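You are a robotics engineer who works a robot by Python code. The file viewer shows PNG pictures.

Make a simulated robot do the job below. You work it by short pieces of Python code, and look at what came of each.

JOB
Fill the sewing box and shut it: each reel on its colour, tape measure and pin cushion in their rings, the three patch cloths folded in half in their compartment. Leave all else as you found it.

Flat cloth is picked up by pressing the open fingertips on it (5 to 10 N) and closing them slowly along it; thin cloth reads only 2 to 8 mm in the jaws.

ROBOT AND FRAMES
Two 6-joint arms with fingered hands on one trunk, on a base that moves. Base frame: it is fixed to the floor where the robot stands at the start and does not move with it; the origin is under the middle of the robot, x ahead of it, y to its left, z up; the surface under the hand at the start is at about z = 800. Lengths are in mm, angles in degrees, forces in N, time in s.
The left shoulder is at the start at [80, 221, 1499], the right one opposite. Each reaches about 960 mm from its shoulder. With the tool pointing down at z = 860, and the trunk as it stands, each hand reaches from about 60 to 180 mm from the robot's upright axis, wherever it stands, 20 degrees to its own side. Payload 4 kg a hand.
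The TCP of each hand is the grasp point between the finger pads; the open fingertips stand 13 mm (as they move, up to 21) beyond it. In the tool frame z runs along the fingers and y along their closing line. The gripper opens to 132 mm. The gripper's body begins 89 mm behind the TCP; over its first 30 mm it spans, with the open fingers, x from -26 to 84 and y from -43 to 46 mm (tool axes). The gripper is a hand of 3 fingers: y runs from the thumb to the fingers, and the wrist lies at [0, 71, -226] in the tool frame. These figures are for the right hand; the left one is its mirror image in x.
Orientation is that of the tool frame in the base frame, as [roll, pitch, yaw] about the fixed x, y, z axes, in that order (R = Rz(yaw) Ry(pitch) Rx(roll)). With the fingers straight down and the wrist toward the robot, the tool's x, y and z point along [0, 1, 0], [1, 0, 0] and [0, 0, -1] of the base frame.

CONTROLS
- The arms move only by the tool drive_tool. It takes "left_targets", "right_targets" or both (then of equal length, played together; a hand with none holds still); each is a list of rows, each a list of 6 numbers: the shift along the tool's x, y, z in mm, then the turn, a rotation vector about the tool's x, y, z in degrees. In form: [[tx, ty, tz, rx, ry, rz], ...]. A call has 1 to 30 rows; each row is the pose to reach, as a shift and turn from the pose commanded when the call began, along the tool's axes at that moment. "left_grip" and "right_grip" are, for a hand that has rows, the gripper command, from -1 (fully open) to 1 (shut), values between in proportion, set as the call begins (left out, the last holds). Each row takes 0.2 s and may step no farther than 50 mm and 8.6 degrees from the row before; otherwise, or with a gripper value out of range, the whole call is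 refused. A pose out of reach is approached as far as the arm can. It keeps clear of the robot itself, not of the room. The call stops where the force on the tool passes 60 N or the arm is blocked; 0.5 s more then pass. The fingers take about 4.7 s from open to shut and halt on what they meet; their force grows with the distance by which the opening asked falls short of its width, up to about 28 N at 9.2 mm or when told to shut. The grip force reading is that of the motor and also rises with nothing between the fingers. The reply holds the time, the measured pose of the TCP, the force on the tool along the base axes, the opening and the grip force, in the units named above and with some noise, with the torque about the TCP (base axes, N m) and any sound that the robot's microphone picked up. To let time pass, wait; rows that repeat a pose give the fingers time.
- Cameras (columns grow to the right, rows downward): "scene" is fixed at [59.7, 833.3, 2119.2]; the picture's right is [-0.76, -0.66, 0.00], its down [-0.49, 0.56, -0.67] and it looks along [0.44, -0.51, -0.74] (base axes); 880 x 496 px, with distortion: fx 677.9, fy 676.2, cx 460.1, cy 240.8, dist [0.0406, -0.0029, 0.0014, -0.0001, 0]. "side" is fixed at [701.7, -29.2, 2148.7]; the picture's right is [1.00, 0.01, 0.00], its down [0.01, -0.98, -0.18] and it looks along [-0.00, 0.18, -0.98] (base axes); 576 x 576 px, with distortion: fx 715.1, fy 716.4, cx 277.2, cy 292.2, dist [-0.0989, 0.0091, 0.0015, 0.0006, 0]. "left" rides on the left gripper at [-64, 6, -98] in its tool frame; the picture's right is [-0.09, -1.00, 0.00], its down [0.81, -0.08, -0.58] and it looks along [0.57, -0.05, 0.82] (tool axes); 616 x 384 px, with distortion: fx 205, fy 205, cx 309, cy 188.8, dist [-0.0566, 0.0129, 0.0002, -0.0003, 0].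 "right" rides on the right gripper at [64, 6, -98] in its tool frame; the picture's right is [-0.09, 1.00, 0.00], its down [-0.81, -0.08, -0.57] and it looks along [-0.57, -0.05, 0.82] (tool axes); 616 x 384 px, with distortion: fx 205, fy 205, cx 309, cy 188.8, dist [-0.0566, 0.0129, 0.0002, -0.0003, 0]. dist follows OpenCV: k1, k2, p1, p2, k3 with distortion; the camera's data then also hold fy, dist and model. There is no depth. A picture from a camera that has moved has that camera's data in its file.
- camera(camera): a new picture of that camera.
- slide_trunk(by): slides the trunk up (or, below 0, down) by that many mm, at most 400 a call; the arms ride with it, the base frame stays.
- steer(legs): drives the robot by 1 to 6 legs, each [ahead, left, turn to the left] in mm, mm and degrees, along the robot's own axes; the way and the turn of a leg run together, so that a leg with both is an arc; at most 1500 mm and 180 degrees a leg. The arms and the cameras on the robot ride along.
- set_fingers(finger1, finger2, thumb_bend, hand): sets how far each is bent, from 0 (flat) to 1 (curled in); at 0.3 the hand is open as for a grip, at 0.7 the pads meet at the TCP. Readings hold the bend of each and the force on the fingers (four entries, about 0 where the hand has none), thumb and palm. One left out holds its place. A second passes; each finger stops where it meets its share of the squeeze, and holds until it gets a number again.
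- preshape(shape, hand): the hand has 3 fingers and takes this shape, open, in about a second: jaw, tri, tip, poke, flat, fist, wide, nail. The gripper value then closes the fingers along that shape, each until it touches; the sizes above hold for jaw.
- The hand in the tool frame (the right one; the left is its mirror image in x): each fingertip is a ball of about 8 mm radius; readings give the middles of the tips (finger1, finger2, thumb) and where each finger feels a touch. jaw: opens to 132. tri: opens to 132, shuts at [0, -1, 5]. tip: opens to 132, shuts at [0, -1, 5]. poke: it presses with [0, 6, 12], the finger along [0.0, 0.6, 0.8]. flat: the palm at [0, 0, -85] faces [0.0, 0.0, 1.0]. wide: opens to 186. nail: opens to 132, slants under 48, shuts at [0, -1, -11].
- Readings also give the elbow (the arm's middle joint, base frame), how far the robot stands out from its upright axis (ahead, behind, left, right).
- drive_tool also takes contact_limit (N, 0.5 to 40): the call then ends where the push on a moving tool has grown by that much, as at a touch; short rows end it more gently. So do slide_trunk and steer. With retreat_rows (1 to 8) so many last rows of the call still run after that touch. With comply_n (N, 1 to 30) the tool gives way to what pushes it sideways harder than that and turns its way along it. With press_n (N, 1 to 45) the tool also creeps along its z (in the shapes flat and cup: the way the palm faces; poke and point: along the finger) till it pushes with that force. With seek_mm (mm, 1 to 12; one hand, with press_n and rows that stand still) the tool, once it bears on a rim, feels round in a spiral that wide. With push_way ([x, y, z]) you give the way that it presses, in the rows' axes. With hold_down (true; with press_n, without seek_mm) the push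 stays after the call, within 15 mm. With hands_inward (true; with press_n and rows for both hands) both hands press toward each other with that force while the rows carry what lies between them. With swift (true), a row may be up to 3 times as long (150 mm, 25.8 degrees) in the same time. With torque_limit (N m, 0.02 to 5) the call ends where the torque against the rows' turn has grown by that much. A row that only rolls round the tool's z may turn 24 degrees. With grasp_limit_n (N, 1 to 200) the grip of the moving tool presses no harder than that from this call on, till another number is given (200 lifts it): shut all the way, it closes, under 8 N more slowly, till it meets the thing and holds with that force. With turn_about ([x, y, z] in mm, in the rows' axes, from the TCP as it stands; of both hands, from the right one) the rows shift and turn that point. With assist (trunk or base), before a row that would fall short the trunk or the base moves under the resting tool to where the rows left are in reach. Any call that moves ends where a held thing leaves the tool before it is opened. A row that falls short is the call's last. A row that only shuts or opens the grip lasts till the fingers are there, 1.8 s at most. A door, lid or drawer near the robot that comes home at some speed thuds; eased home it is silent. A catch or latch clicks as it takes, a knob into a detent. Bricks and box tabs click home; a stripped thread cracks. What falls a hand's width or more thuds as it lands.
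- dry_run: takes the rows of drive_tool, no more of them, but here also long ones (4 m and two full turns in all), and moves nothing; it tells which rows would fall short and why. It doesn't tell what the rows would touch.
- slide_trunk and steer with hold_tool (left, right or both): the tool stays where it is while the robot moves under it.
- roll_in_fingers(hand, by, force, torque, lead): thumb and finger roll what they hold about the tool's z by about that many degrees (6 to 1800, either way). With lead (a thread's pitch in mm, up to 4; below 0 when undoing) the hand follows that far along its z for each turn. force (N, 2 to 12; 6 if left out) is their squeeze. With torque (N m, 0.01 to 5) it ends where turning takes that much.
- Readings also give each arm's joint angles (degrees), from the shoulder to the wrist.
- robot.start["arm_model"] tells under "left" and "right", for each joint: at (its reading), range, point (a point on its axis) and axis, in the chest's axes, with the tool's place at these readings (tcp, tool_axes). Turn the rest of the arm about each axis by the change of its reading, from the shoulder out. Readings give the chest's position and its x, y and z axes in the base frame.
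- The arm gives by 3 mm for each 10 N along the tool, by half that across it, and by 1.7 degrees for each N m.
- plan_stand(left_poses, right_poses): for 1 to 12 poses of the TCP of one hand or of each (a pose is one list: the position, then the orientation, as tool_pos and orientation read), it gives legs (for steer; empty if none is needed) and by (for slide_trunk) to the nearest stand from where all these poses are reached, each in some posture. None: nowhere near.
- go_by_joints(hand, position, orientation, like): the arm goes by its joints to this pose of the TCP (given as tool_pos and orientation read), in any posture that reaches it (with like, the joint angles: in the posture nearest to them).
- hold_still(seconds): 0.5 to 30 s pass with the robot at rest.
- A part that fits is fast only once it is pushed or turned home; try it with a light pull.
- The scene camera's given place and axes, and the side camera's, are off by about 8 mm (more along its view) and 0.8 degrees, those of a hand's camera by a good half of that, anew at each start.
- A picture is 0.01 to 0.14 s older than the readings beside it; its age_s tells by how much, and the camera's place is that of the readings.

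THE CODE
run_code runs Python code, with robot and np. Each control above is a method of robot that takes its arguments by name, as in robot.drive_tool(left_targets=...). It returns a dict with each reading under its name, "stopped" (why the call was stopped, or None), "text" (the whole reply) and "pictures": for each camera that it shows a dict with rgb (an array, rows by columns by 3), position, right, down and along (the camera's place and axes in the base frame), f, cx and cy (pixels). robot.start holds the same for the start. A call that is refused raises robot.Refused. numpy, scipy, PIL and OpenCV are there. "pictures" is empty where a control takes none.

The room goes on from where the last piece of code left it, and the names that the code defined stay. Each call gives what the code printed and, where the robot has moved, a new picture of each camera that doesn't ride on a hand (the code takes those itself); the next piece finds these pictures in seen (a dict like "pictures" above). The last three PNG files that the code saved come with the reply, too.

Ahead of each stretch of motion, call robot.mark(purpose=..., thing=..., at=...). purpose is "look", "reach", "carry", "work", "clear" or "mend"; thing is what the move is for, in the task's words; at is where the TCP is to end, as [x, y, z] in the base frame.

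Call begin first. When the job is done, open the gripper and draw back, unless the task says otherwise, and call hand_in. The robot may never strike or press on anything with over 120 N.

Request:
begin()

```text
The code runs in /workdir/runs/start0.
time_s: 0.0
left_tool_pos: [728.5, 221.7, 987.6]
left_orientation: [151.4, 0.1, 90.1]
left_wrist_force: [0.0, 0.0, 0.0]
left_wrist_torque: [0.0, 0.0, 0.0]
left_finger_gap: 131.8
left_finger_force: 0.1
left_shape: jaw
left_bend: [0.3, 0.3, 0.3]
left_finger forces: [0.0, 0.1, 0.1, 0.0, 0.0, 0.0]
left_fingertips: [[-11.7, 74.6, 5.1], [12.2, 74.2, 5.3], [-0.5, -75.4, 3.4]]
left_joint angles: [0.1, 36.5, 0.0, 60.2, 0.1, -107.9, 0.0]
left_elbow: [334.0, 221.0, 1220.0]
right_tool_pos: [669.2, -135.0, 984.9]
right_orientation: [-179.9, 0.0, 90.1]
right_wrist_force: [0.0, 0.0, 0.0]
right_wrist_torque: [0.0, 0.0, 0.0]
right_finger_gap: 131.8
right_finger_force: 0.0
right_shape: jaw
right_bend: [0.3, 0.3, 0.3]
right_finger forces: [0.0, 0.0, 0.0, 0.0, 0.0, 0.0]
right_fingertips: [[12.1, 74.1, 5.4], [-12.3, 74.2, 4.7], [-0.1, -75.4, 4.6]]
right_joint angles: [-7.4, 58.1, 0.0, 17.9, 5.2, -115.5, 7.9]
right_elbow: [416.0, -177.0, 1333.0]
trunk travel left (down, up): [-751.0, 89.0]
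robot x, y, heading: [0.7, 0.2, -0.1]
stands out: [810.0, 290.0, 290.0, 300.0]
chest position: [5.9, 0.4, 1498.8]
chest axes: [[1.0, 0.0, -0.0039], [0.0, 1.0, -0.0003], [0.0039, 0.0003, 1.0]]
at 0 s; pictures: scene, side
```

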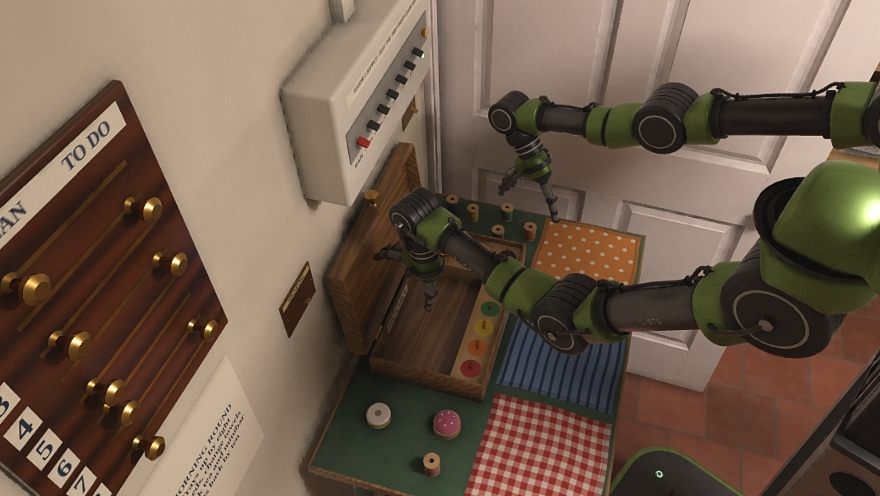

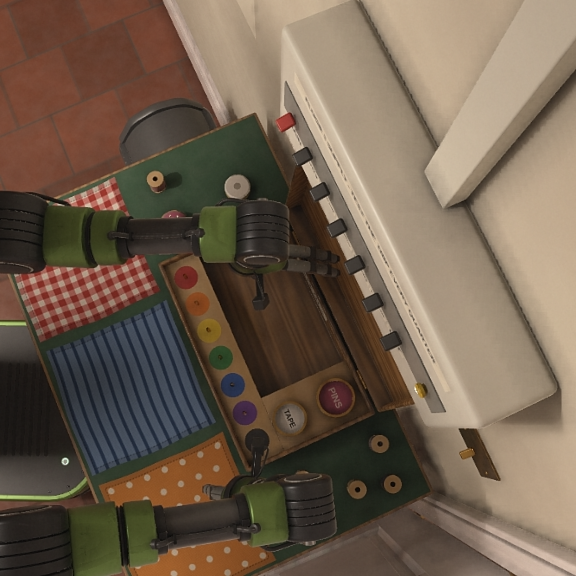

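```python
import numpy as np, cv2, json
from PIL import Image
print(robot.start.keys())
print(robot.start['arm_model'])
P={}
for c in ['scene','side','left','right']:
    r=robot.camera(camera=c); P[c]=r['pictures'][c]
    print(c,{k:v for k,v in P[c].items() if k!='rgb'})
def save(img,name,s=1,box=None):
    if box: img=img[box[1]:box[3],box[0]:box[2]]
    Image.fromarray(cv2.resize(img,None,fx=s,fy=s,interpolation=cv2.INTER_CUBIC)).save(name)
save(P['side']['rgb'],'side.png',2.5)
save(P['left']['rgb'],'left.png',2)
save(P['right']['rgb'],'right.png',2)
```

```text
dict_keys(['stopped', 'text', 'time_s', 'left_tool_pos', 'left_orientation', 'left_wrist_force', 'left_wrist_torque', 'left_finger_gap', 'left_finger_force', 'left_shape', 'left_bend', 'left_finger forces', 'left_fingertips', 'left_joint angles', 'left_elbow', 'right_tool_pos', 'right_orientation', 'right_wrist_force', 'right_wrist_torque', 'right_finger_gap', 'right_finger_force', 'right_shape', 'right_bend', 'right_finger forces', 'right_fingertips', 'right_joint angles', 'right_elbow', 'trunk travel left (down, up)', 'robot x, y, heading', 'stands out', 'chest position', 'chest axes', 'pictures', 'arm_model'])
{'left': {'at': [0.07, 36.54, 0.0, 60.15, 0.05, -107.87, 0.01], 'range': [[-107.0, 107.0], [-66.0, 124.0], [0.0, 0.0], [2.0, 147.0], [-164.0, 164.0], [-115.0, 115.0], [-172.0, 172.0]], 'point': [[73.7, 220.4, 104.1], [74.1, 220.4, 0.5], [141.5, 220.5, -89.6], [329.0, 220.8, -277.2], [442.2, 221.0, -301.7], [673.1, 221.3, -273.7], [659.7, 221.2, -342.4]], 'axis': [[-0.0039, -0.0003, 1.0], [0.0013, -1.0, -0.0003], [0.0, 0.0, 0.0], [0.0013, -1.0, -0.0003], [-0.9927, -0.0012, -0.1204], [0.0012, -1.0, 0.0007], [0.1901, 0.0009, 0.9818]], 'slides': [False, False, False, False, False, False, False], 'tcp':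 [720.8, 221.2, -505.3], 'tool_axes': [[-0.0013, 1.0, -0.0006], [0.8743, 0.0015, 0.4854], [0.4854, 0.0001, -0.8743]]}, 'right': {'at': [-7.43, 58.09, 0.0, 17.93, 5.24, -115.54, 7.89], 'range': [[-107.0, 107.0], [-66.0, 124.0], [0.0, 0.0], [2.0, 147.0], [-164.0, 164.0], [-115.0, 115.0], [-172.0, 172.0]], 'point': [[73.7, -221.3, 104.0], [74.1, -221.2, 0.4], [169.1, -208.9, -58.7], [410.3, -177.4, -164.3], [506.8, -164.9, -227.2], [730.8, -135.6, -282.5], [686.1, -135.7, -336.4]], 'axis': [[0.0039, 0.0003, -1.0], [0.1293, -0.9916, 0.0002], [0.0, 0.0, 0.0], [0.1293, -0.9916, 0.0002], [0.9631, 0.1256, -0.2379], [0.1073, -0.9903, -0.0885], [-0.6378, -0.0002, -0.7702]], 'slides': [False, False, False, False, False, False, False], 'tcp': [661.5, -135.5, -508.6], 'tool_axes': [[-0.0016, 1.0, 0.001], [1.0, 0.0016, 0.0064], [0.0064, 0.001, -1.0]]}}
scene {'position': array([  59.7,  833.3, 2119.2]), 'right': array([-0.7554, -0.6552,  0.    ]), 'down': array([-0.4872,  0.5618, -0.6686]), 'along': array([ 0.4381, -0.5051, -0.7436]), 'f': 677.9, 'cx': 460.1, 'cy': 240.8, 'fy': 676.2, 'dist': array([ 0.0406, -0.0029,  0.0014, -0.0001,  0.    ]), 'model': 'radial', 'age_s': 0.041}
side {'position': array([ 701.7,  -29.2, 2148.7]), 'right': array([1.    , 0.0064, 0.    ]), 'down': array([ 0.0063, -0.9838, -0.1793]), 'along': array([-0.0012,  0.1793, -0.9838]), 'f': 715.1, 'cx': 277.2, 'cy': 292.2, 'fy': 716.4, 'dist': array([-0.0989,  0.0091,  0.0015,  0.0006,  0.    ]), 'model': 'radial', 'age_s': 0.021}
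left {'position': array([ 687. ,  157.7, 1077.2]), 'right': array([-0.8743, -0.0962, -0.4756]), 'down': array([-0.3436,  0.8149,  0.4667]), 'along': array([ 0.3426,  0.5715, -0.7456]), 'f': 205.0, 'cx': 309.0, 'cy': 188.8, 'fy': 205.0, 'dist': array([-0.0566,  0.0129,  0.0002, -0.0003,  0.    ]), 'model': 'radial', 'age_s': 0.028}
right {'position': array([ 674.9,  -70.6, 1083.4]), 'right': array([ 0.9959, -0.0899, -0.002 ]), 'down': array([-0.0724, -0.8142,  0.576 ]), 'along': array([-0.0535, -0.5735, -0.8175]), 'f': 205.0, 'cx': 309.0, 'cy': 188.8, 'fy': 205.0, 'dist': array([-0.0566,  0.0129,  0.0002, -0.0003,  0.    ]), 'model': 'radial', 'age_s': 0.045}
at 0 s; pictures: side.png, left.png, right.png
```

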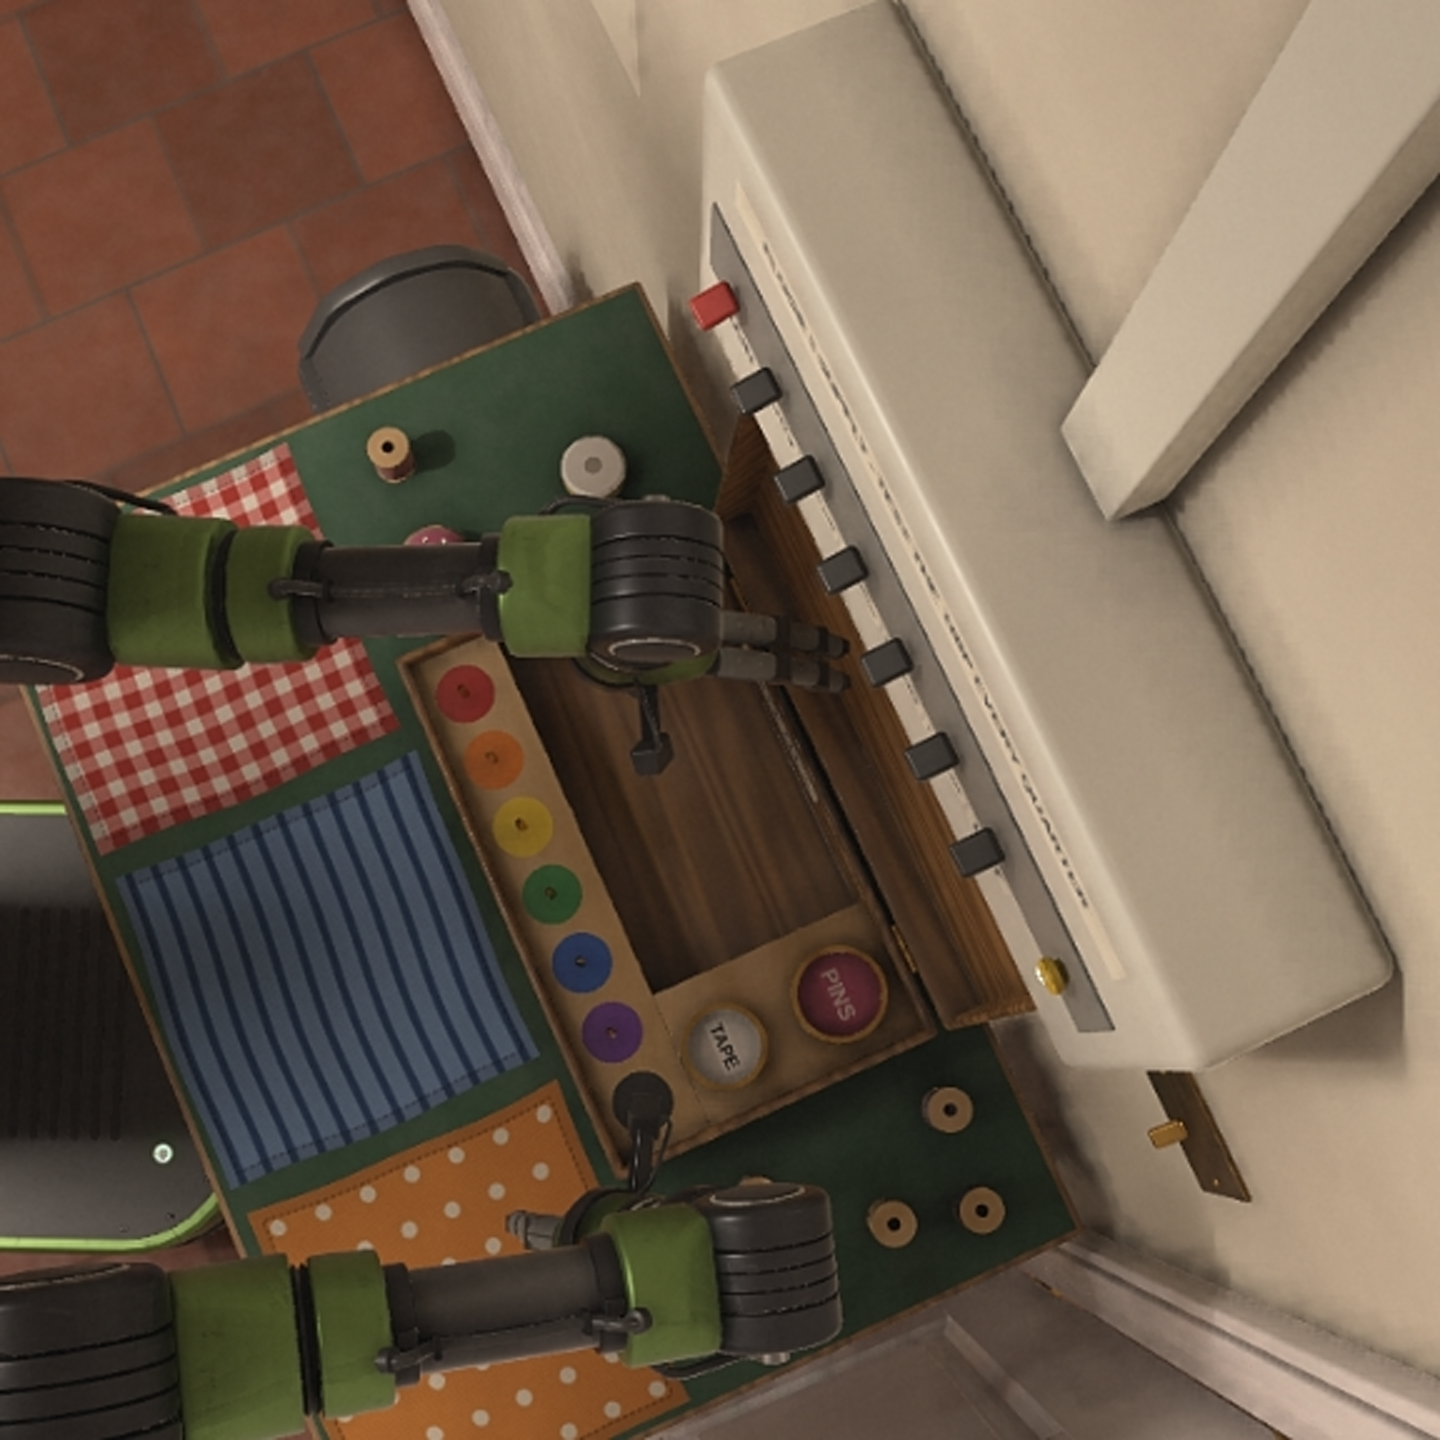

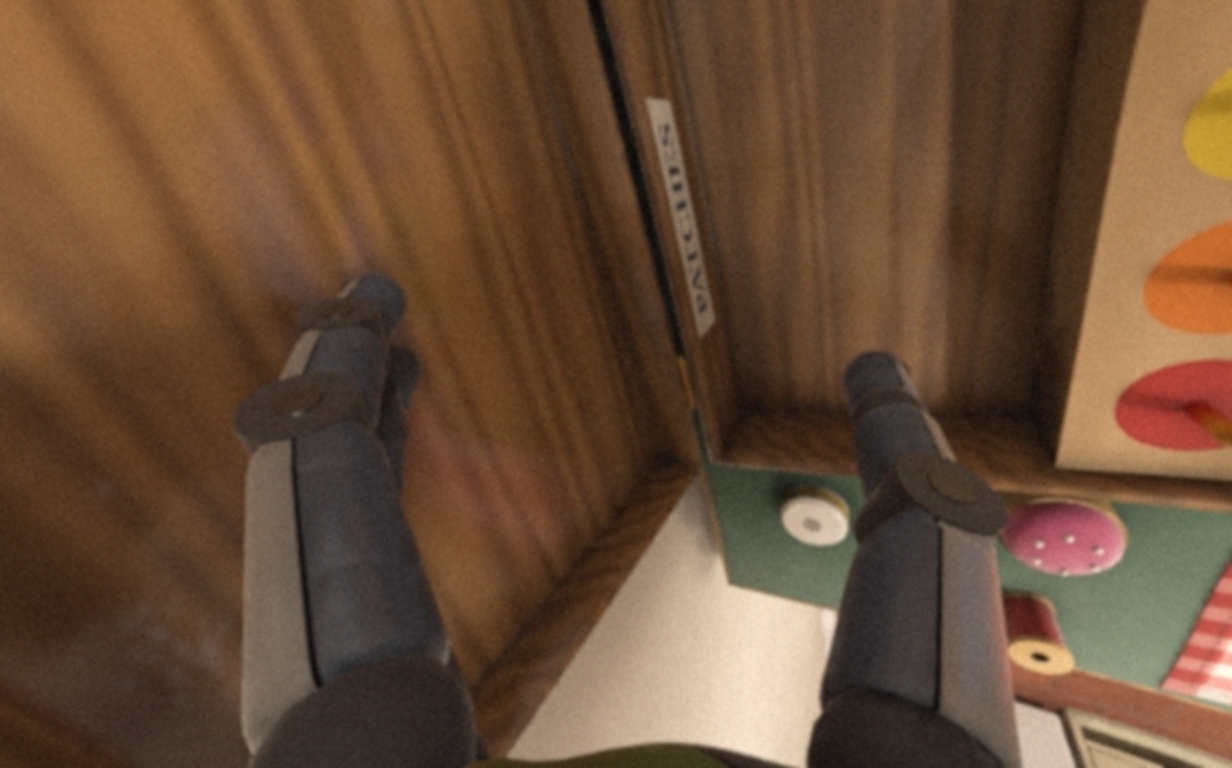

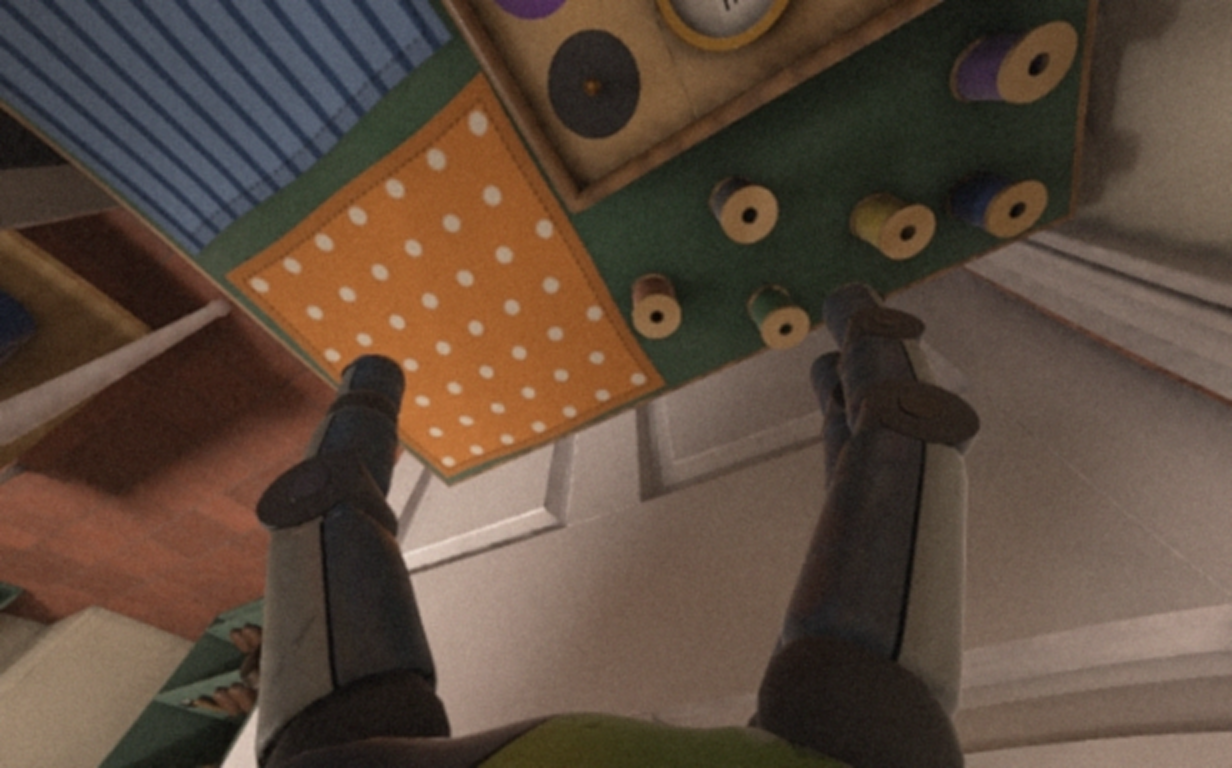

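```python
save(P['scene']['rgb'],'scene.png',4,(290,120,660,496))
save(P['scene']['rgb'],'scene_full.png',2)
```

```text
at 0 s; pictures: scene.png, scene_full.png
```

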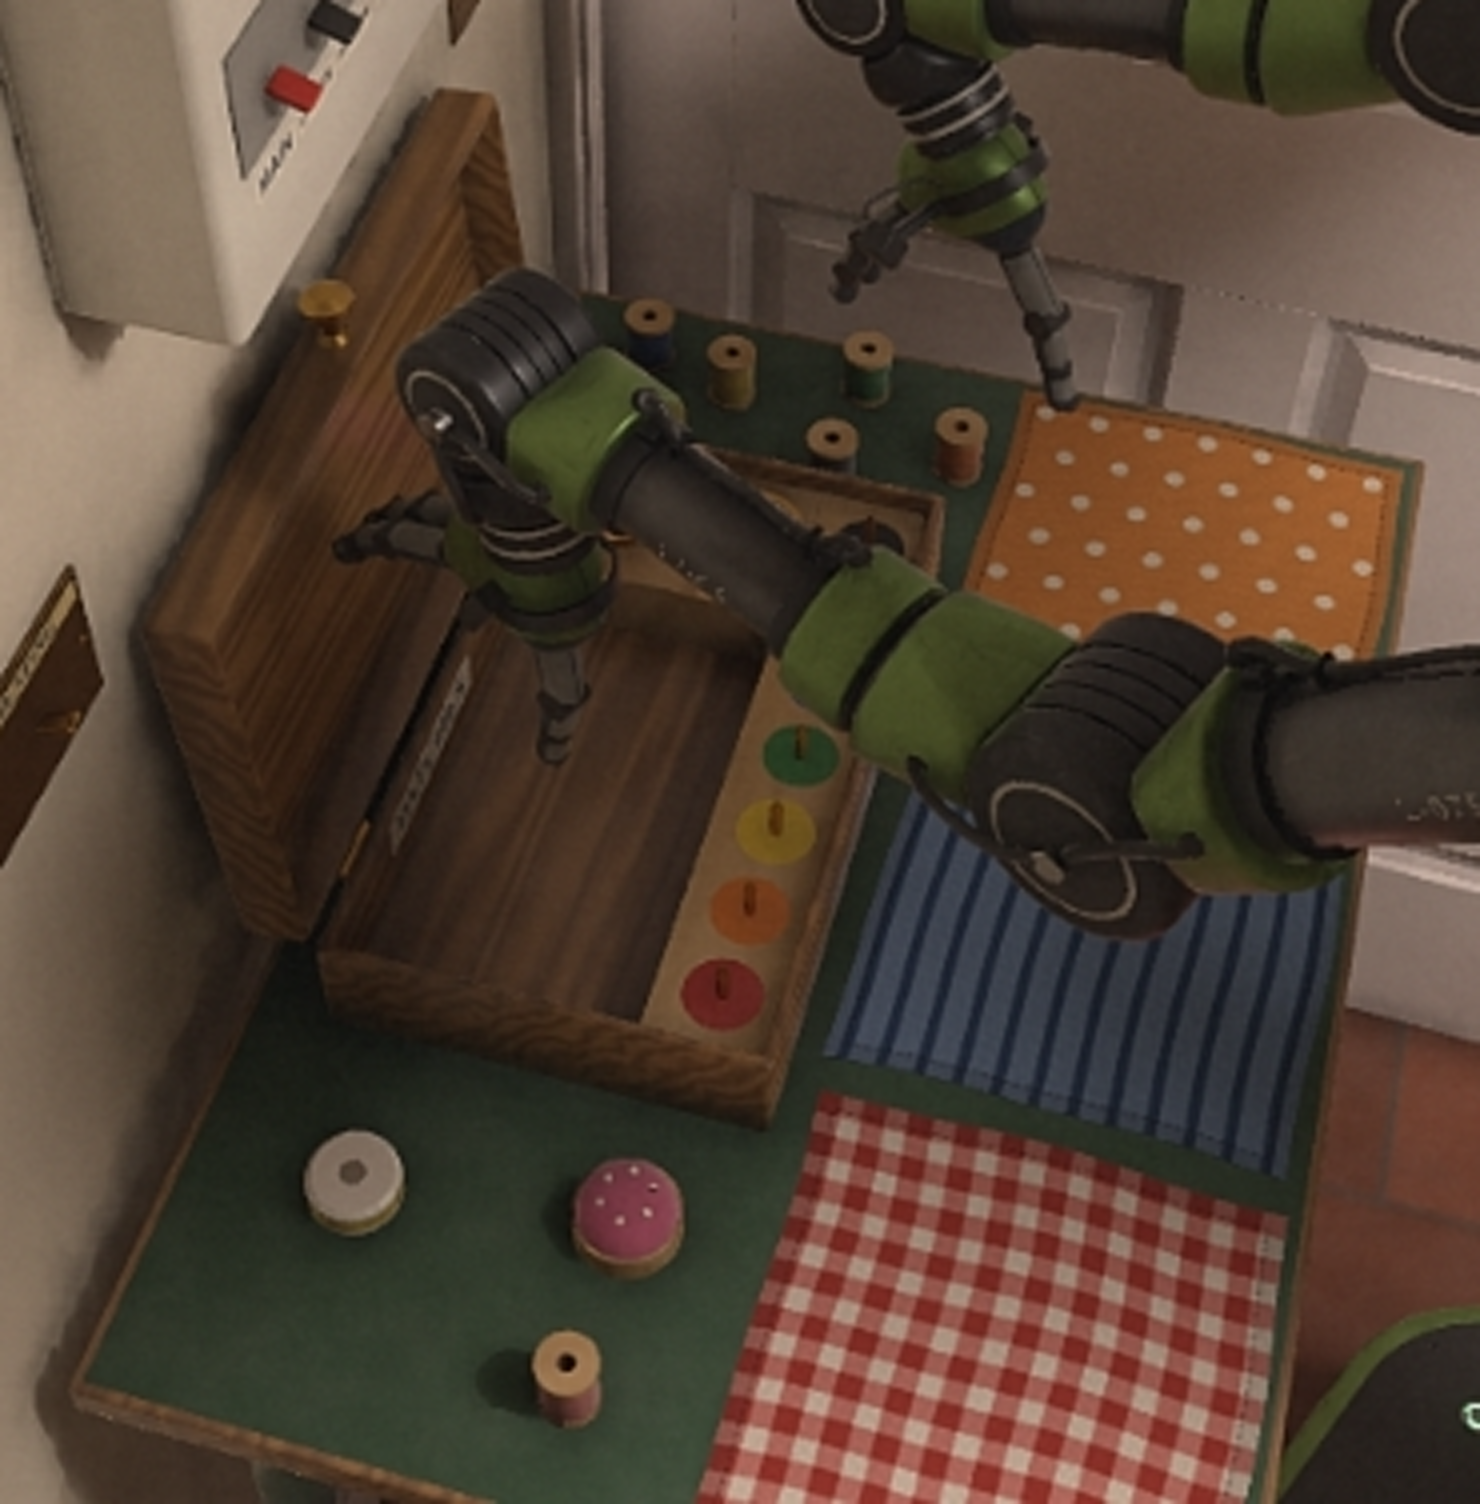

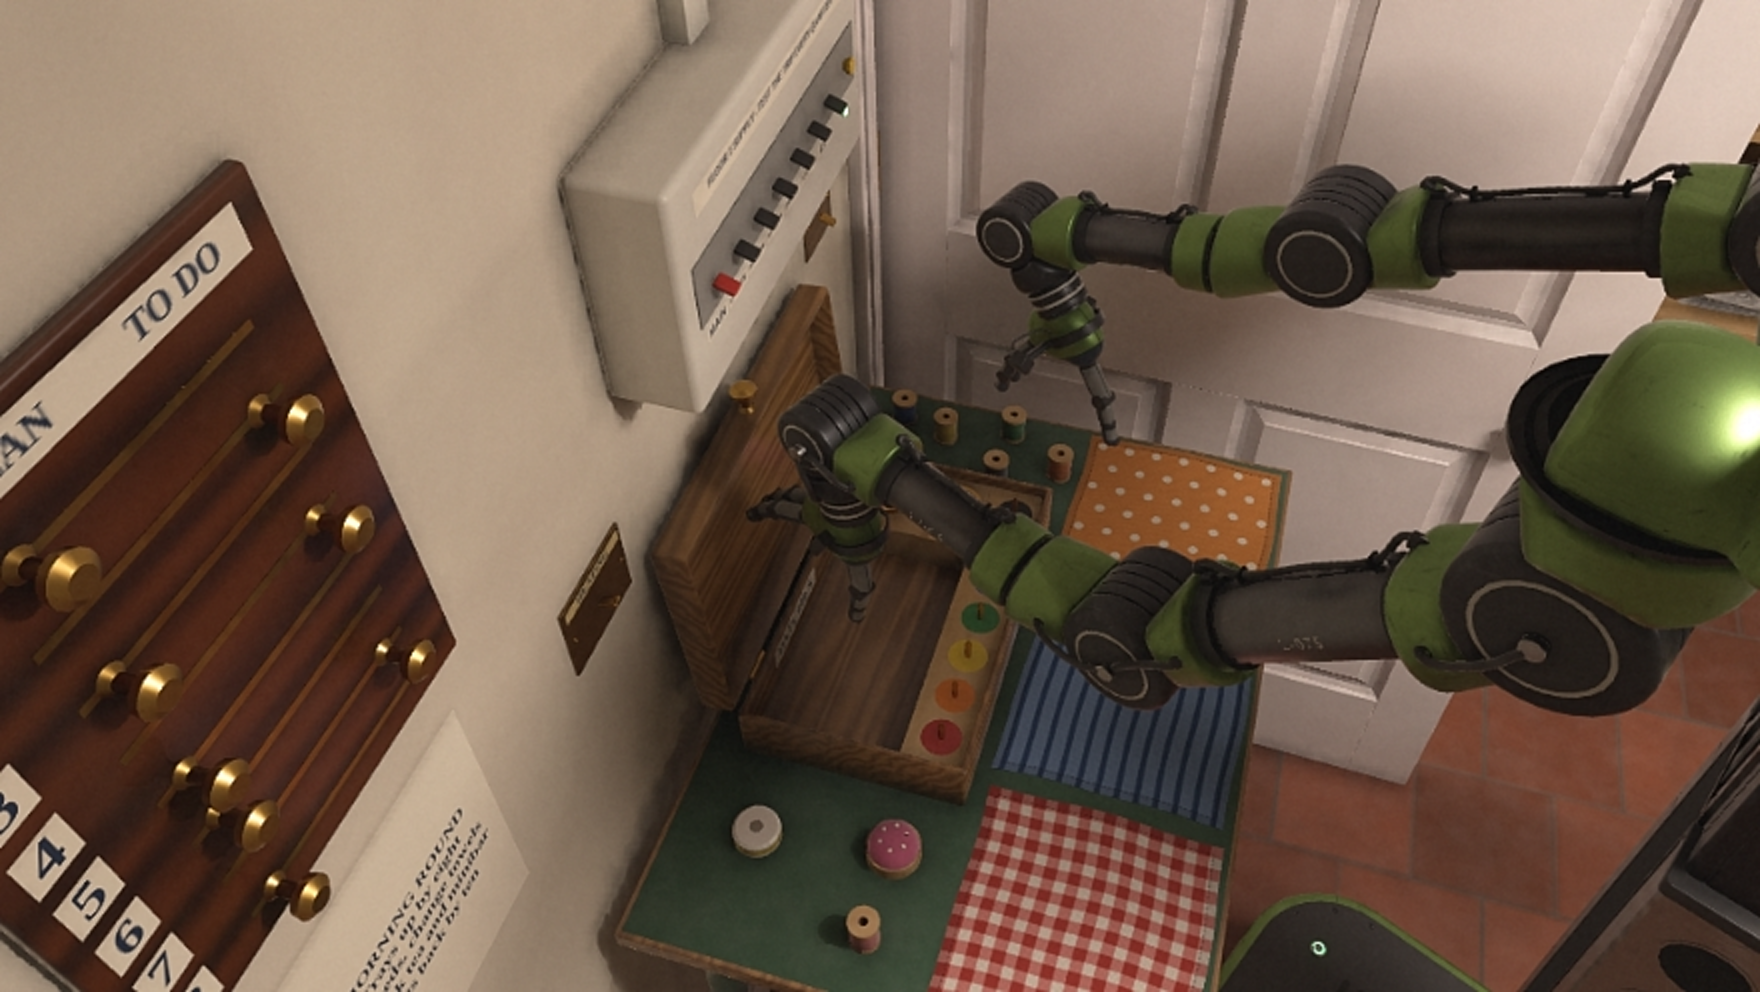

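```python
from scipy.spatial.transform import Rotation as Rot
from scipy.optimize import least_squares
def K(c): return np.array([[c['f'],0,c['cx']],[0,c['fy'],c['cy']],[0,0,1.]])
def Rc(c):
    M=np.array([c['right'],c['down'],c['along']],float)
    u,s,v=np.linalg.svd(M); return u@v
def ray(c,uv):
    p=cv2.undistortPointsIter(np.array([[uv]],float),K(c),np.array(c['dist'],float),None,None,(3,100,1e-9))[0,0]
    d=Rc(c).T@np.array([p[0],p[1],1.]); return d/np.linalg.norm(d)
def onz(c,uv,z):
    d=ray(c,uv); o=np.array(c['position']); return o+d*(z-o[2])/d[2]
def proj(c,X):
    X=np.atleast_2d(np.array(X,float)); Y=(X-c['position'])@Rc(c).T
    p,_=cv2.projectPoints(Y,np.zeros(3),np.zeros(3),K(c),np.array(c['dist'],float)); return p[:,0,:].squeeze()
def tri(obs):
    A=np.zeros((3,3));b=np.zeros(3)
    for c,uv in obs:
        d=ray(c,uv);M=np.eye(3)-np.outer(d,d);w=1
        A+=M;b+=M@c['position']
    X=np.linalg.solve(A,b)
    return X,[np.round(proj(c,X)-uv,1) for c,uv in obs]
def up(p,s,o=(0,0)): return ((p[0]+.5)/s-.5+o[0],(p[1]+.5)/s-.5+o[1])
sd=lambda *p: up(p,2.5); sc=lambda *p: up(p,4,(290,120)); hc=lambda *p: up(p,2)
pts={
'red_reel':dict(side=sd(387,447),scene=sc(566,1362),left=hc(1040,657)),
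'tape':dict(side=sd(593,465),scene=sc(352,1171),left=hc(813,524)),
'blue_reel':dict(side=sd(981,1211),scene=sc(649,316),right=hc(1017,209)),
'yel_reel':dict(side=sd(894,1224),scene=sc(732,352),right=hc(908,233)),
'pur_reel':dict(side=sd(950,1110),right=hc(1038,64)),
'grn_reel':dict(scene=sc(868,349),right=hc(786,329)),
'org_reel':dict(scene=sc(961,427),right=hc(657,317)),
'blk_reel':dict(scene=sc(832,437),right=hc(749,215)),
'd_red':dict(side=sd(465,694),scene=sc(723,994)),
'd_org':dict(side=sd(494,759),scene=sc(750,911)),
'd_yel':dict(side=sd(523,827),scene=sc(776,832)),
'd_grn':dict(side=sd(552,894),scene=sc(801,756)),
'd_blk':dict(side=sd(642,1101),right=hc(594,84)),
'tab_BL':dict(side=sd(639,283),scene=sc(74,1390),left=hc(729,584)),
'tab_BR':dict(side=sd(1085,1236),right=hc(1075,219)),
'tab_FR':dict(scene=sc(1424,462),right=hc(449,486)),
'box_FL':dict(side=sd(397,660),scene=sc(778,1066)),
'box_FR':dict(side=sd(620,1177),scene=sc(944,496),right=hc(578,202)),
'red_c':dict(side=sd(400,728),scene=sc(820,1093)),
'red_c2':dict(side=sd(101,855),scene=sc(1288,1216)),
'blu_c':dict(side=sd(417,751),scene=sc(826,1056)),
'blu_c2':dict(side=sd(117,878),scene=sc(1286,1177)),
'org_c':dict(side=sd(556,1079),right=hc(480,72)),
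'org_c2':dict(side=sd(247,1213),right=hc(226,276)),
'org_c3':dict(side=sd(689,1400),right=hc(665,385),scene=sc(1025,393)),
'knob':dict(side=sd(1047,975),scene=up((850,66),2)),
}
for k,v in pts.items():
    X,e=tri([(P[c],uv) for c,uv in v.items()]); print(k,X.round(1),e)
```

```text
red_reel [468.1 432.8 839.6] [array([ 3.2, -1.2]), array([5.4, 0.9]), array([-4.1,  0.8])]
tape [626.1 424.7 821.1] [array([ 3., -1.]), array([5.7, 1.8]), array([-4.1,  1.3])]
blue_reel [ 915.  -138.5  837.5] [array([3.8, 0.5]), array([4.7, 2.9]), array([10.4, -4. ])]
yel_reel [ 849.6 -146.8  842.1] [array([2.5, 0.3]), array([4.7, 2.4]), array([ 9.8, -3.8])]
pur_reel [887.7 -69.2 831.8] [array([0.1, 1.5]), array([ 1.2, -3.4])]
grn_reel [ 767.6 -181.8  880. ] [array([4.1, 0.3]), array([ 8.6, -5.4])]
org_reel [ 689.8 -170.1  875.8] [array([ 2.3, -1.1]), array([ 2.6, -5.3])]
blk_reel [ 750.7 -126.2  851.2] [array([4.3, 1. ]), array([ 9.7, -5.4])]
d_red [537.9 236.7 862.6] [array([ 3.4, -2.5]), array([3.7, 0.2])]
d_org [560.4 188.1 863.5] [array([ 3.3, -2.4]), array([3.4, 0.2])]
d_yel [582.9 138.5 863.2] [array([ 3.4, -2.5]), array([3.4, 0.2])]
d_grn [604.9  89.9 865. ] [array([ 3.3, -2.5]), array([3.2, 0.1])]
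d_blk [662.  -62.5 794.6] [array([-0.7,  0.3]), array([ 1.1, -0.7])]
tab_BL [658.6 591.6 793.1] [array([ 2.7, -1.7]), array([5.5, 2. ]), array([-2.4,  0.3])]
tab_BR [ 991.6 -162.2  793.7] [array([-0.3,  1.5]), array([ 1.4, -2. ])]
tab_FR [ 475.8 -379.4  815.3] [array([-0.4,  1.1]), array([0.2, 1.5])]
box_FL [486.6 257.7 874.3] [array([ 2.3, -1.6]), array([2.5, 0.1])]
box_FR [ 654.7 -108.2  885.1] [array([ 2., -2.]), array([ 3.1, -0.2]), array([ 2.3, -2.1])]
red_c [481.  221.6 804.4] [array([ 3.3, -2.4]), array([3.6, 0.2])]
red_c2 [253.6 119.8 807.9] [array([ 2.4, -1.5]), array([ 2.6, -0.1])]
blu_c [493.7 202.9 804.8] [array([ 2.7, -2. ]), array([2.9, 0.1])]
blu_c2 [266.7 102.1 808.2] [array([ 2.1, -1.4]), array([ 2.3, -0.1])]
org_c [598.4 -48.6 800.2] [array([-0.6,  1.3]), array([ 0.3, -2.6])]
org_c2 [ 372.1 -148.4  800.5] [array([0.1, 0.8]), array([-0.8, -0.9])]
org_c3 [ 700.7 -267.9  817.4] [array([ 0.6, -3. ]), array([4.1, 0. ]), array([3.4, 0.3])]
knob [ 850.     9.2 1432.6] [array([ 7.3, -5.7]), array([4.9, 0.9])]
at 0 s; pictures: none, as the robot has not moved
```

```python
def shot(c,n=6):
    ims=[]
    for i in range(n):
        r=robot.camera(camera=c); p=r['pictures'][c]; ims.append(p['rgb'].astype(float))
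    p=dict(p); p['rgb']=np.clip(np.mean(ims,0),0,255).astype(np.uint8); p['r']={k:v for k,v in r.items() if k not in('pictures','text')}; p['name']=c
    return p
P0={c:shot(c) for c in ['scene','side','left','right']}
print(P0['left']['r'])
def Rt(o): return Rot.from_euler('xyz',o,degrees=True).as_matrix()
def tips(r,h):
    return np.array(r[h+'_tool_pos'])+np.array(r[h+'_fingertips'])@Rt(r[h+'_orientation']).T
def gam(img,g=0.7): return (255*(img/255.)**g).astype(np.uint8)
def crop(p,cx,cy,w,s,marks=(),g=0.7,h=None,tick=5):
    h=h or w
    x0=int(round(cx-w/2));y0=int(round(cy-h/2))
    M=np.array([[s,0,(-x0+.5)*s-.5],[0,s,(-y0+.5)*s-.5]])
    im=cv2.warpAffine(gam(p['rgb'],g),M,(w*s,h*s),flags=cv2.INTER_CUBIC)
    for x in range(x0,x0+w):
        if x%tick==0:
            X=int((x-x0+.5)*s); cv2.line(im,(X,0),(X,6),(255,255,0),1)
            if x%(2*tick)==0: cv2.putText(im,str(x),(X-12,18),0,.38,(255,255,0),1)
    for y in range(y0,y0+h):
        if y%tick==0:
            Y=int((y-y0+.5)*s); cv2.line(im,(0,Y),(6,Y),(255,255,0),1)
            if y%(2*tick)==0: cv2.putText(im,str(y),(8,Y+4),0,.38,(255,255,0),1)
    for m in marks:
        X=(m[0]-x0+.5)*s-.5;Y=(m[1]-y0+.5)*s-.5
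        if abs(X)>1e4 or abs(Y)>1e4: continue
        cv2.drawMarker(im,(int(round(X)),int(round(Y))),(0,255,255),cv2.MARKER_CROSS,7,1)
        if len(m)>2: cv2.circle(im,(int(round(X*16)),int(round(Y*16))),int(m[2]*s*16),(0,255,255),1,cv2.LINE_AA,4)
    return im
def sheet(ims,name,n=3):
    while len(ims)%n: ims=ims+[np.zeros_like(ims[0])]
    Image.fromarray(np.vstack([np.hstack(ims[i:i+n]) for i in range(0,len(ims),n)])).save(name)
r0=P0['left']['r']
ims=[]
for c in ['scene','side']:
    for h in ['left','right']:
        T=tips(r0,h); uv=proj(P0[c],T); rad=8*P0[c]['f']/((T-P0[c]['position'])@P0[c]['along'])
        mk=[(*uv[i],rad[i]) for i in range(3)]
        print(c,h,np.round(mk,1))
        ims+= [crop(P0[c],*uv[:2].mean(0),48,8,mk),crop(P0[c],*uv[2],48,8,mk)]
sheet(ims,'a.png',4)
ims=[]
for h in ['left','right']:
    c=h
    T=tips(r0,h); uv=proj(P0[c],T); rad=8*P0[c]['f']/np.linalg.norm(T-P0[c]['position'],axis=1)
    mk=[(*uv[i],rad[i]) for i in range(3)]; print(c,np.round(mk,1))
    ims+= [crop(P0[c],*uv[:2].mean(0),80,7,mk),crop(P0[c],*uv[2],80,7,mk)]
sheet(ims,'b.png',2)
```

```text
{'stopped': None, 'taken': ''}
Traceback (most recent call last):
  File "code4", line 40, in <module>
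    T=tips(r0,h); uv=proj(P0[c],T); rad=8*P0[c]['f']/((T-P0[c]['position'])@P0[c]['along'])
  File "code4", line 12, in tips
    return np.array(r[h+'_tool_pos'])+np.array(r[h+'_fingertips'])@Rt(r[h+'_orientation']).T
                    ~^^^^^^^^^^^^^^^
KeyError: 'left_tool_pos'
at 0 s; pictures: none, as the robot has not moved
```

```python
r0=robot.start
ims=[]
for c in ['scene','side']:
    for h in ['left','right']:
        T=tips(r0,h); uv=proj(P0[c],T); rad=8*P0[c]['f']/((T-P0[c]['position'])@P0[c]['along'])
        mk=[(*uv[i],rad[i]) for i in range(3)]
        print(c,h,np.round(mk,1))
        ims+= [crop(P0[c],*uv[:2].mean(0),48,8,mk),crop(P0[c],*uv[2],48,8,mk)]
sheet(ims,'a.png',4)
ims=[]
for h in ['left','right']:
    c=h
    T=tips(r0,h); uv=proj(P0[c],T); rad=8*P0[c]['f']/np.linalg.norm(T-P0[c]['position'],axis=1)
    mk=[(*uv[i],rad[i]) for i in range(3)]; print(c,np.round(mk,1))
    ims+= [crop(P0[c],*uv[:2].mean(0),80,7,mk),crop(P0[c],*uv[2],80,7,mk)]
sheet(ims,'b.png',2)
```

```text
scene left [[391.  253.2   3.7]
 [383.2 259.8   3.8]
 [434.1 308.4   3.8]]
scene right [[505.9 196.    3.3]
 [512.1 190.4   3.3]
 [560.  222.3   3.5]]
side left [[336.8 272.2   5. ]
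 [336.5 257.8   4.9]
 [256.1 274.    4.7]]
side right [[302.9 481.9   5. ]
 [303.  497.6   5.1]
 [209.1 489.2   5.1]]
left [[177.3 149.   12.2]
 [188.3 184.5  11.3]
 [430.8 188.   11.3]]
right [[440.2 148.6  12.2]
 [430.4 185.4  11.3]
 [189.1 187.5  11.2]]
at 0 s; pictures: a.png, b.png
```

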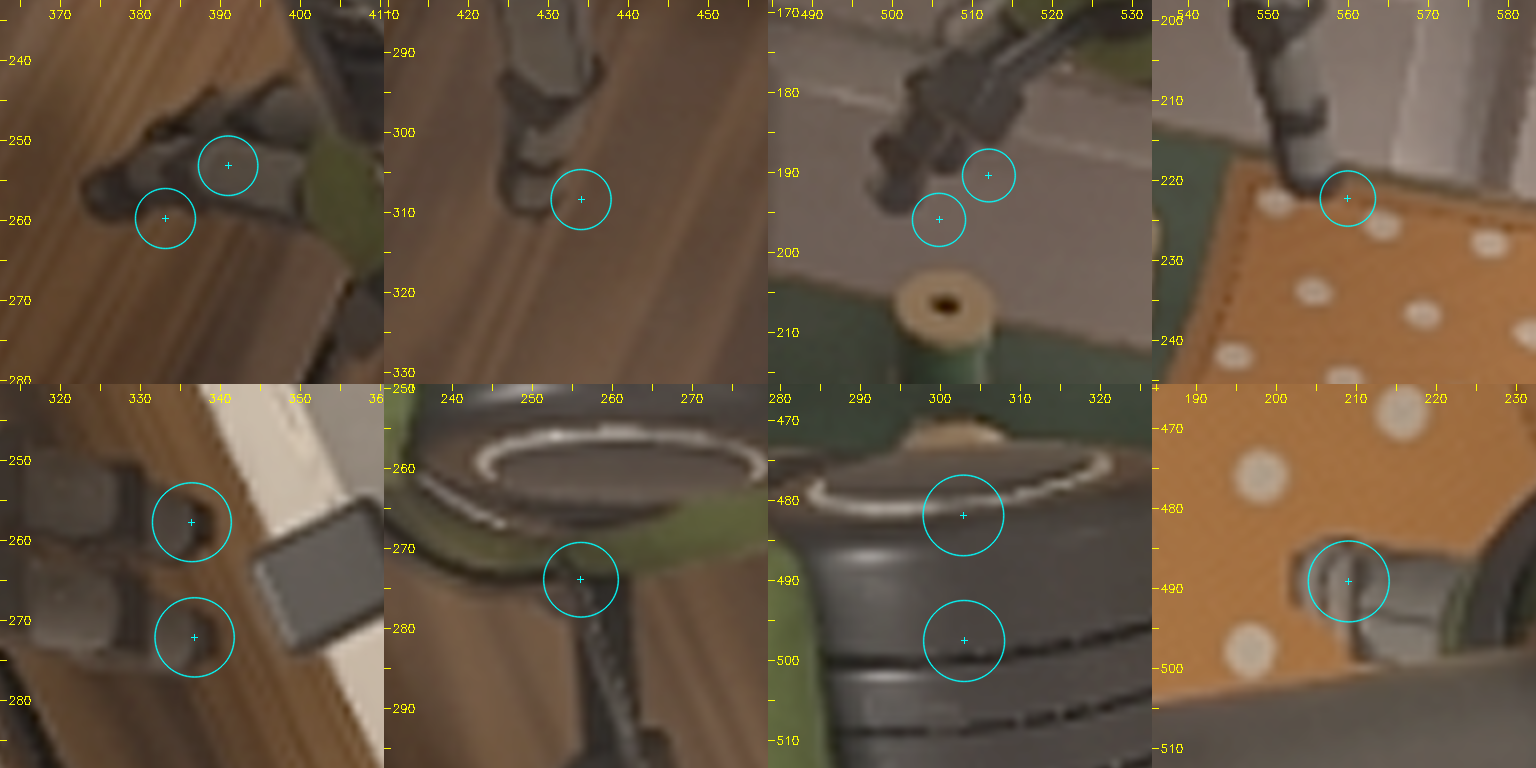

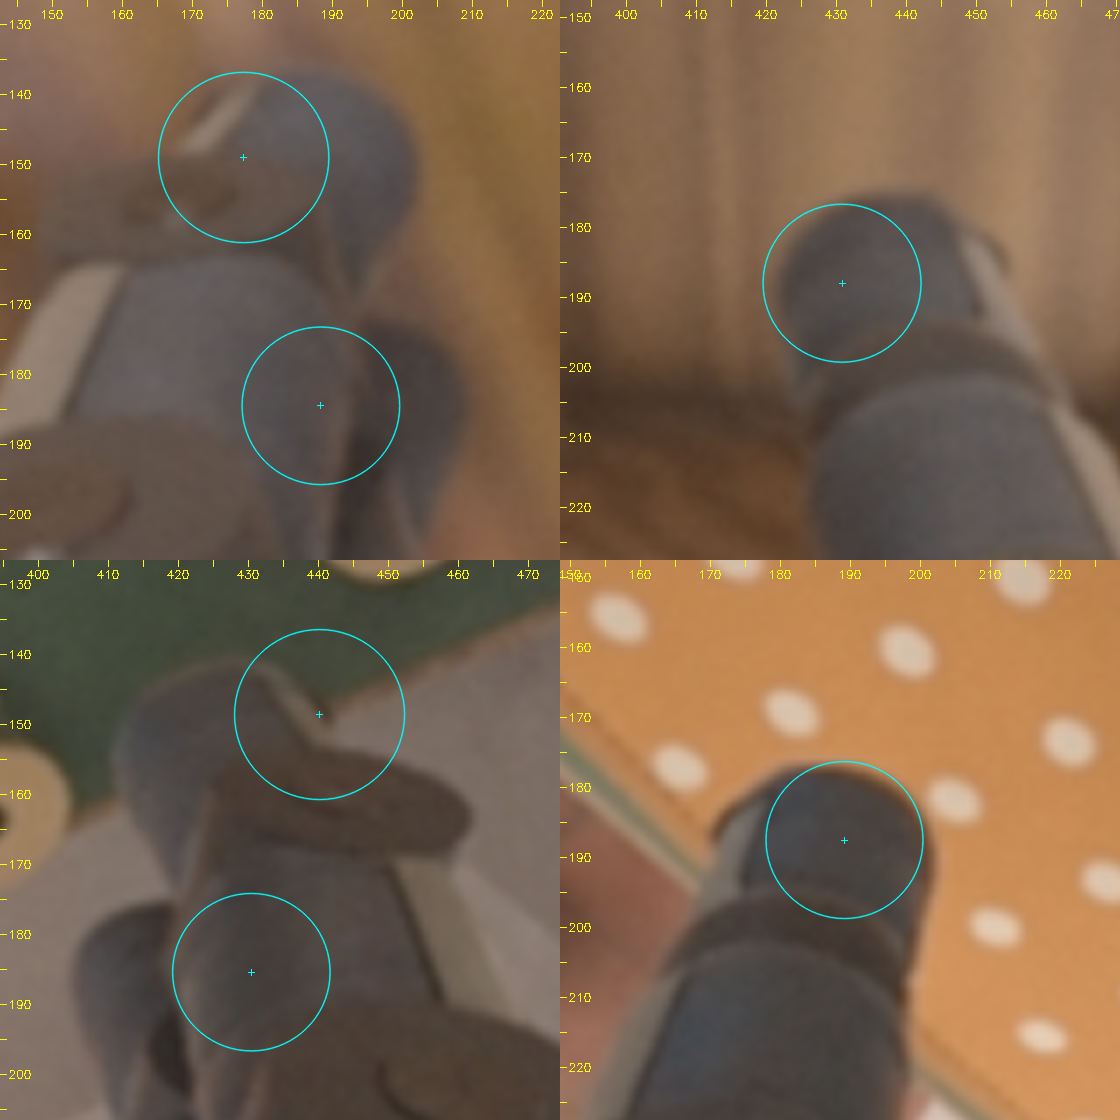

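```python
def darkc(p,uv,r=3,sign=1):
    g=p['rgb'].astype(float).mean(2)*sign
    u,v=uv
    for it in range(4):
        x0,y0=int(round(u)),int(round(v))
        R=int(np.ceil(r))+1
        w=g[y0-R:y0+R+1,x0-R:x0+R+1]; yy,xx=np.mgrid[y0-R:y0+R+1,x0-R:x0+R+1]
        m=np.hypot(xx-u,yy-v)<=r
        bg=np.percentile(w[m],75); lo=w[m].min()
        W=np.clip(bg-0.25*(bg-lo)-w,0,None)*m
        u,v=(W*xx).sum()/W.sum(),(W*yy).sum()/W.sum()
    return (u,v)
def edgefit(p,uv,rmin,rmax,angs=None,n=48):
    # ellipse through the strongest radial colour edge
    im=cv2.GaussianBlur(p['rgb'].astype(np.float32),(0,0),0.6); c=np.array(uv,float)
    for it in range(3):
        E=[]
        for a in (np.linspace(0,2*np.pi,n,endpoint=False) if angs is None else np.radians(angs)):
            rs=np.arange(rmin,rmax,0.1); xs=(c[0]+rs*np.cos(a)).astype(np.float32); ys=(c[1]+rs*np.sin(a)).astype(np.float32)
            s=cv2.remap(im,xs[None],ys[None],cv2.INTER_CUBIC)[0]
            d=np.linalg.norm(s[10:]-s[:-10],axis=1); i=d.argmax()+5
            E.append((xs[i],ys[i]))
        E=np.array(E,np.float32); keep=np.ones(len(E),bool)
        for k in range(4):
            (cx,cy),(a,b),t=cv2.fitEllipse(E[keep]); t=np.radians(t)
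            q=(E-[cx,cy])@np.array([[np.cos(t),-np.sin(t)],[np.sin(t),np.cos(t)]])
            res=(np.hypot(q[:,0]/(a/2),q[:,1]/(b/2))-1)*(a+b)/4
            keep=np.abs(res)<max(0.3,np.percentile(np.abs(res),80))
        c=np.array([cx,cy])
    return tuple(c),(a,b),E
OB={}  # name -> list of (picture, uv, sigma)
def add(k,p,uv,s=0.4): OB.setdefault(k,[]).append((p,tuple(map(float,uv)),s))
for k,v in pts.items():
    for c,uv in v.items():
        if k.endswith('reel'): add(k,P0[c],darkc(P0[c],uv,{'scene':3.3,'side':4,'left':5.5,'right':6.5}[c]),0.3)
        elif k=='tape': add(k,P0[c],darkc(P0[c],uv,6),0.4)
        elif k.startswith('d_'): pass
        elif k in('knob',): add(k,P0[c],uv,1.0)
        else: add(k,P0[c],uv,0.8)
for k,uv in dict(d_red=(465,694),d_org=(494,759),d_yel=(523,827),d_grn=(552,894),d_blu=(582,962),d_pur=(612,1032)).items():
    c,ab,E=edgefit(P0['side'],sd(*uv),8,14.5); print(k,np.round(c,2),np.round(ab,1)); add(k,P0['side'],c,0.25)
for k,uv in dict(d_red=(723,994),d_org=(750,911),d_yel=(776,832),d_grn=(801,756)).items():
    c,ab,E=edgefit(P0['scene'],sc(*uv),6,12); print(k,np.round(c,2),np.round(ab,1)); add(k,P0['scene'],c,0.3)
c,ab,E=edgefit(P0['right'],hc(594,84),18,30); print(c,ab); add('d_blk',P0['right'],c,0.7)
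add('d_blk',P0['side'],sd(642.5,1101),0.6)
# polka dots
dots={'o1':dict(side=sd(544,1113),right=hc(478,122)),'o2':dict(side=sd(277,1226),right=hc(259,285)),
 'o3':dict(side=sd(657,1389),right=hc(638,379),scene=sc(1047,412)),
 'o4':dict(side=sd(456,1155),right=hc(395,188)),'o5':dict(side=sd(367,1194),right=hc(324,242)),
 'o6':dict(right=hc(447,462),scene=sc(1373,485)),
 'o7':dict(right=hc(602,395),scene=sc(1099,425),side=sd(613,1405))}
dots['o7'].pop('side')
for k,v in dots.items():
    for c,uv in v.items(): add(k,P0[c],darkc(P0[c],uv,{'scene':3.5,'side':5,'right':6.5 if k in('o1','o2','o4','o5') else 4.5}[c],-1),0.3)
ims=[];
for k,v in OB.items():
    for p,uv,s in v:
        im=crop(p,*uv,30,6,[uv]); cv2.putText(im,k+' '+p['name'],(20,172),0,.45,(255,255,255),1); ims.append(im)
print(len(ims)); sheet(ims[:40],'a.png',8); sheet(ims[40:],'b.png',8)
```

```text
d_red [185.38 277.28] [22.8 24.7]
d_org [197.05 303.59] [23.4 24.1]
d_yel [208.64 330.27] [23.8 24.3]
d_grn [220.45 357.31] [23.8 24.1]
d_blu [232.38 384.67] [24.  24.2]
d_pur [244.48 412.48] [24.3 24.5]
d_red [470.15 368.16] [17.8 20.7]
d_org [477.02 347.37] [16.8 20.1]
d_yel [483.52 327.43] [16.4 19.9]
d_grn [489.71 308.45] [15.4 19.1]
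(np.float64(296.5801696777344), np.float64(41.59376907348633)) (46.28031921386719, 54.8729248046875)
76
at 0 s; pictures: a.png, b.png
```

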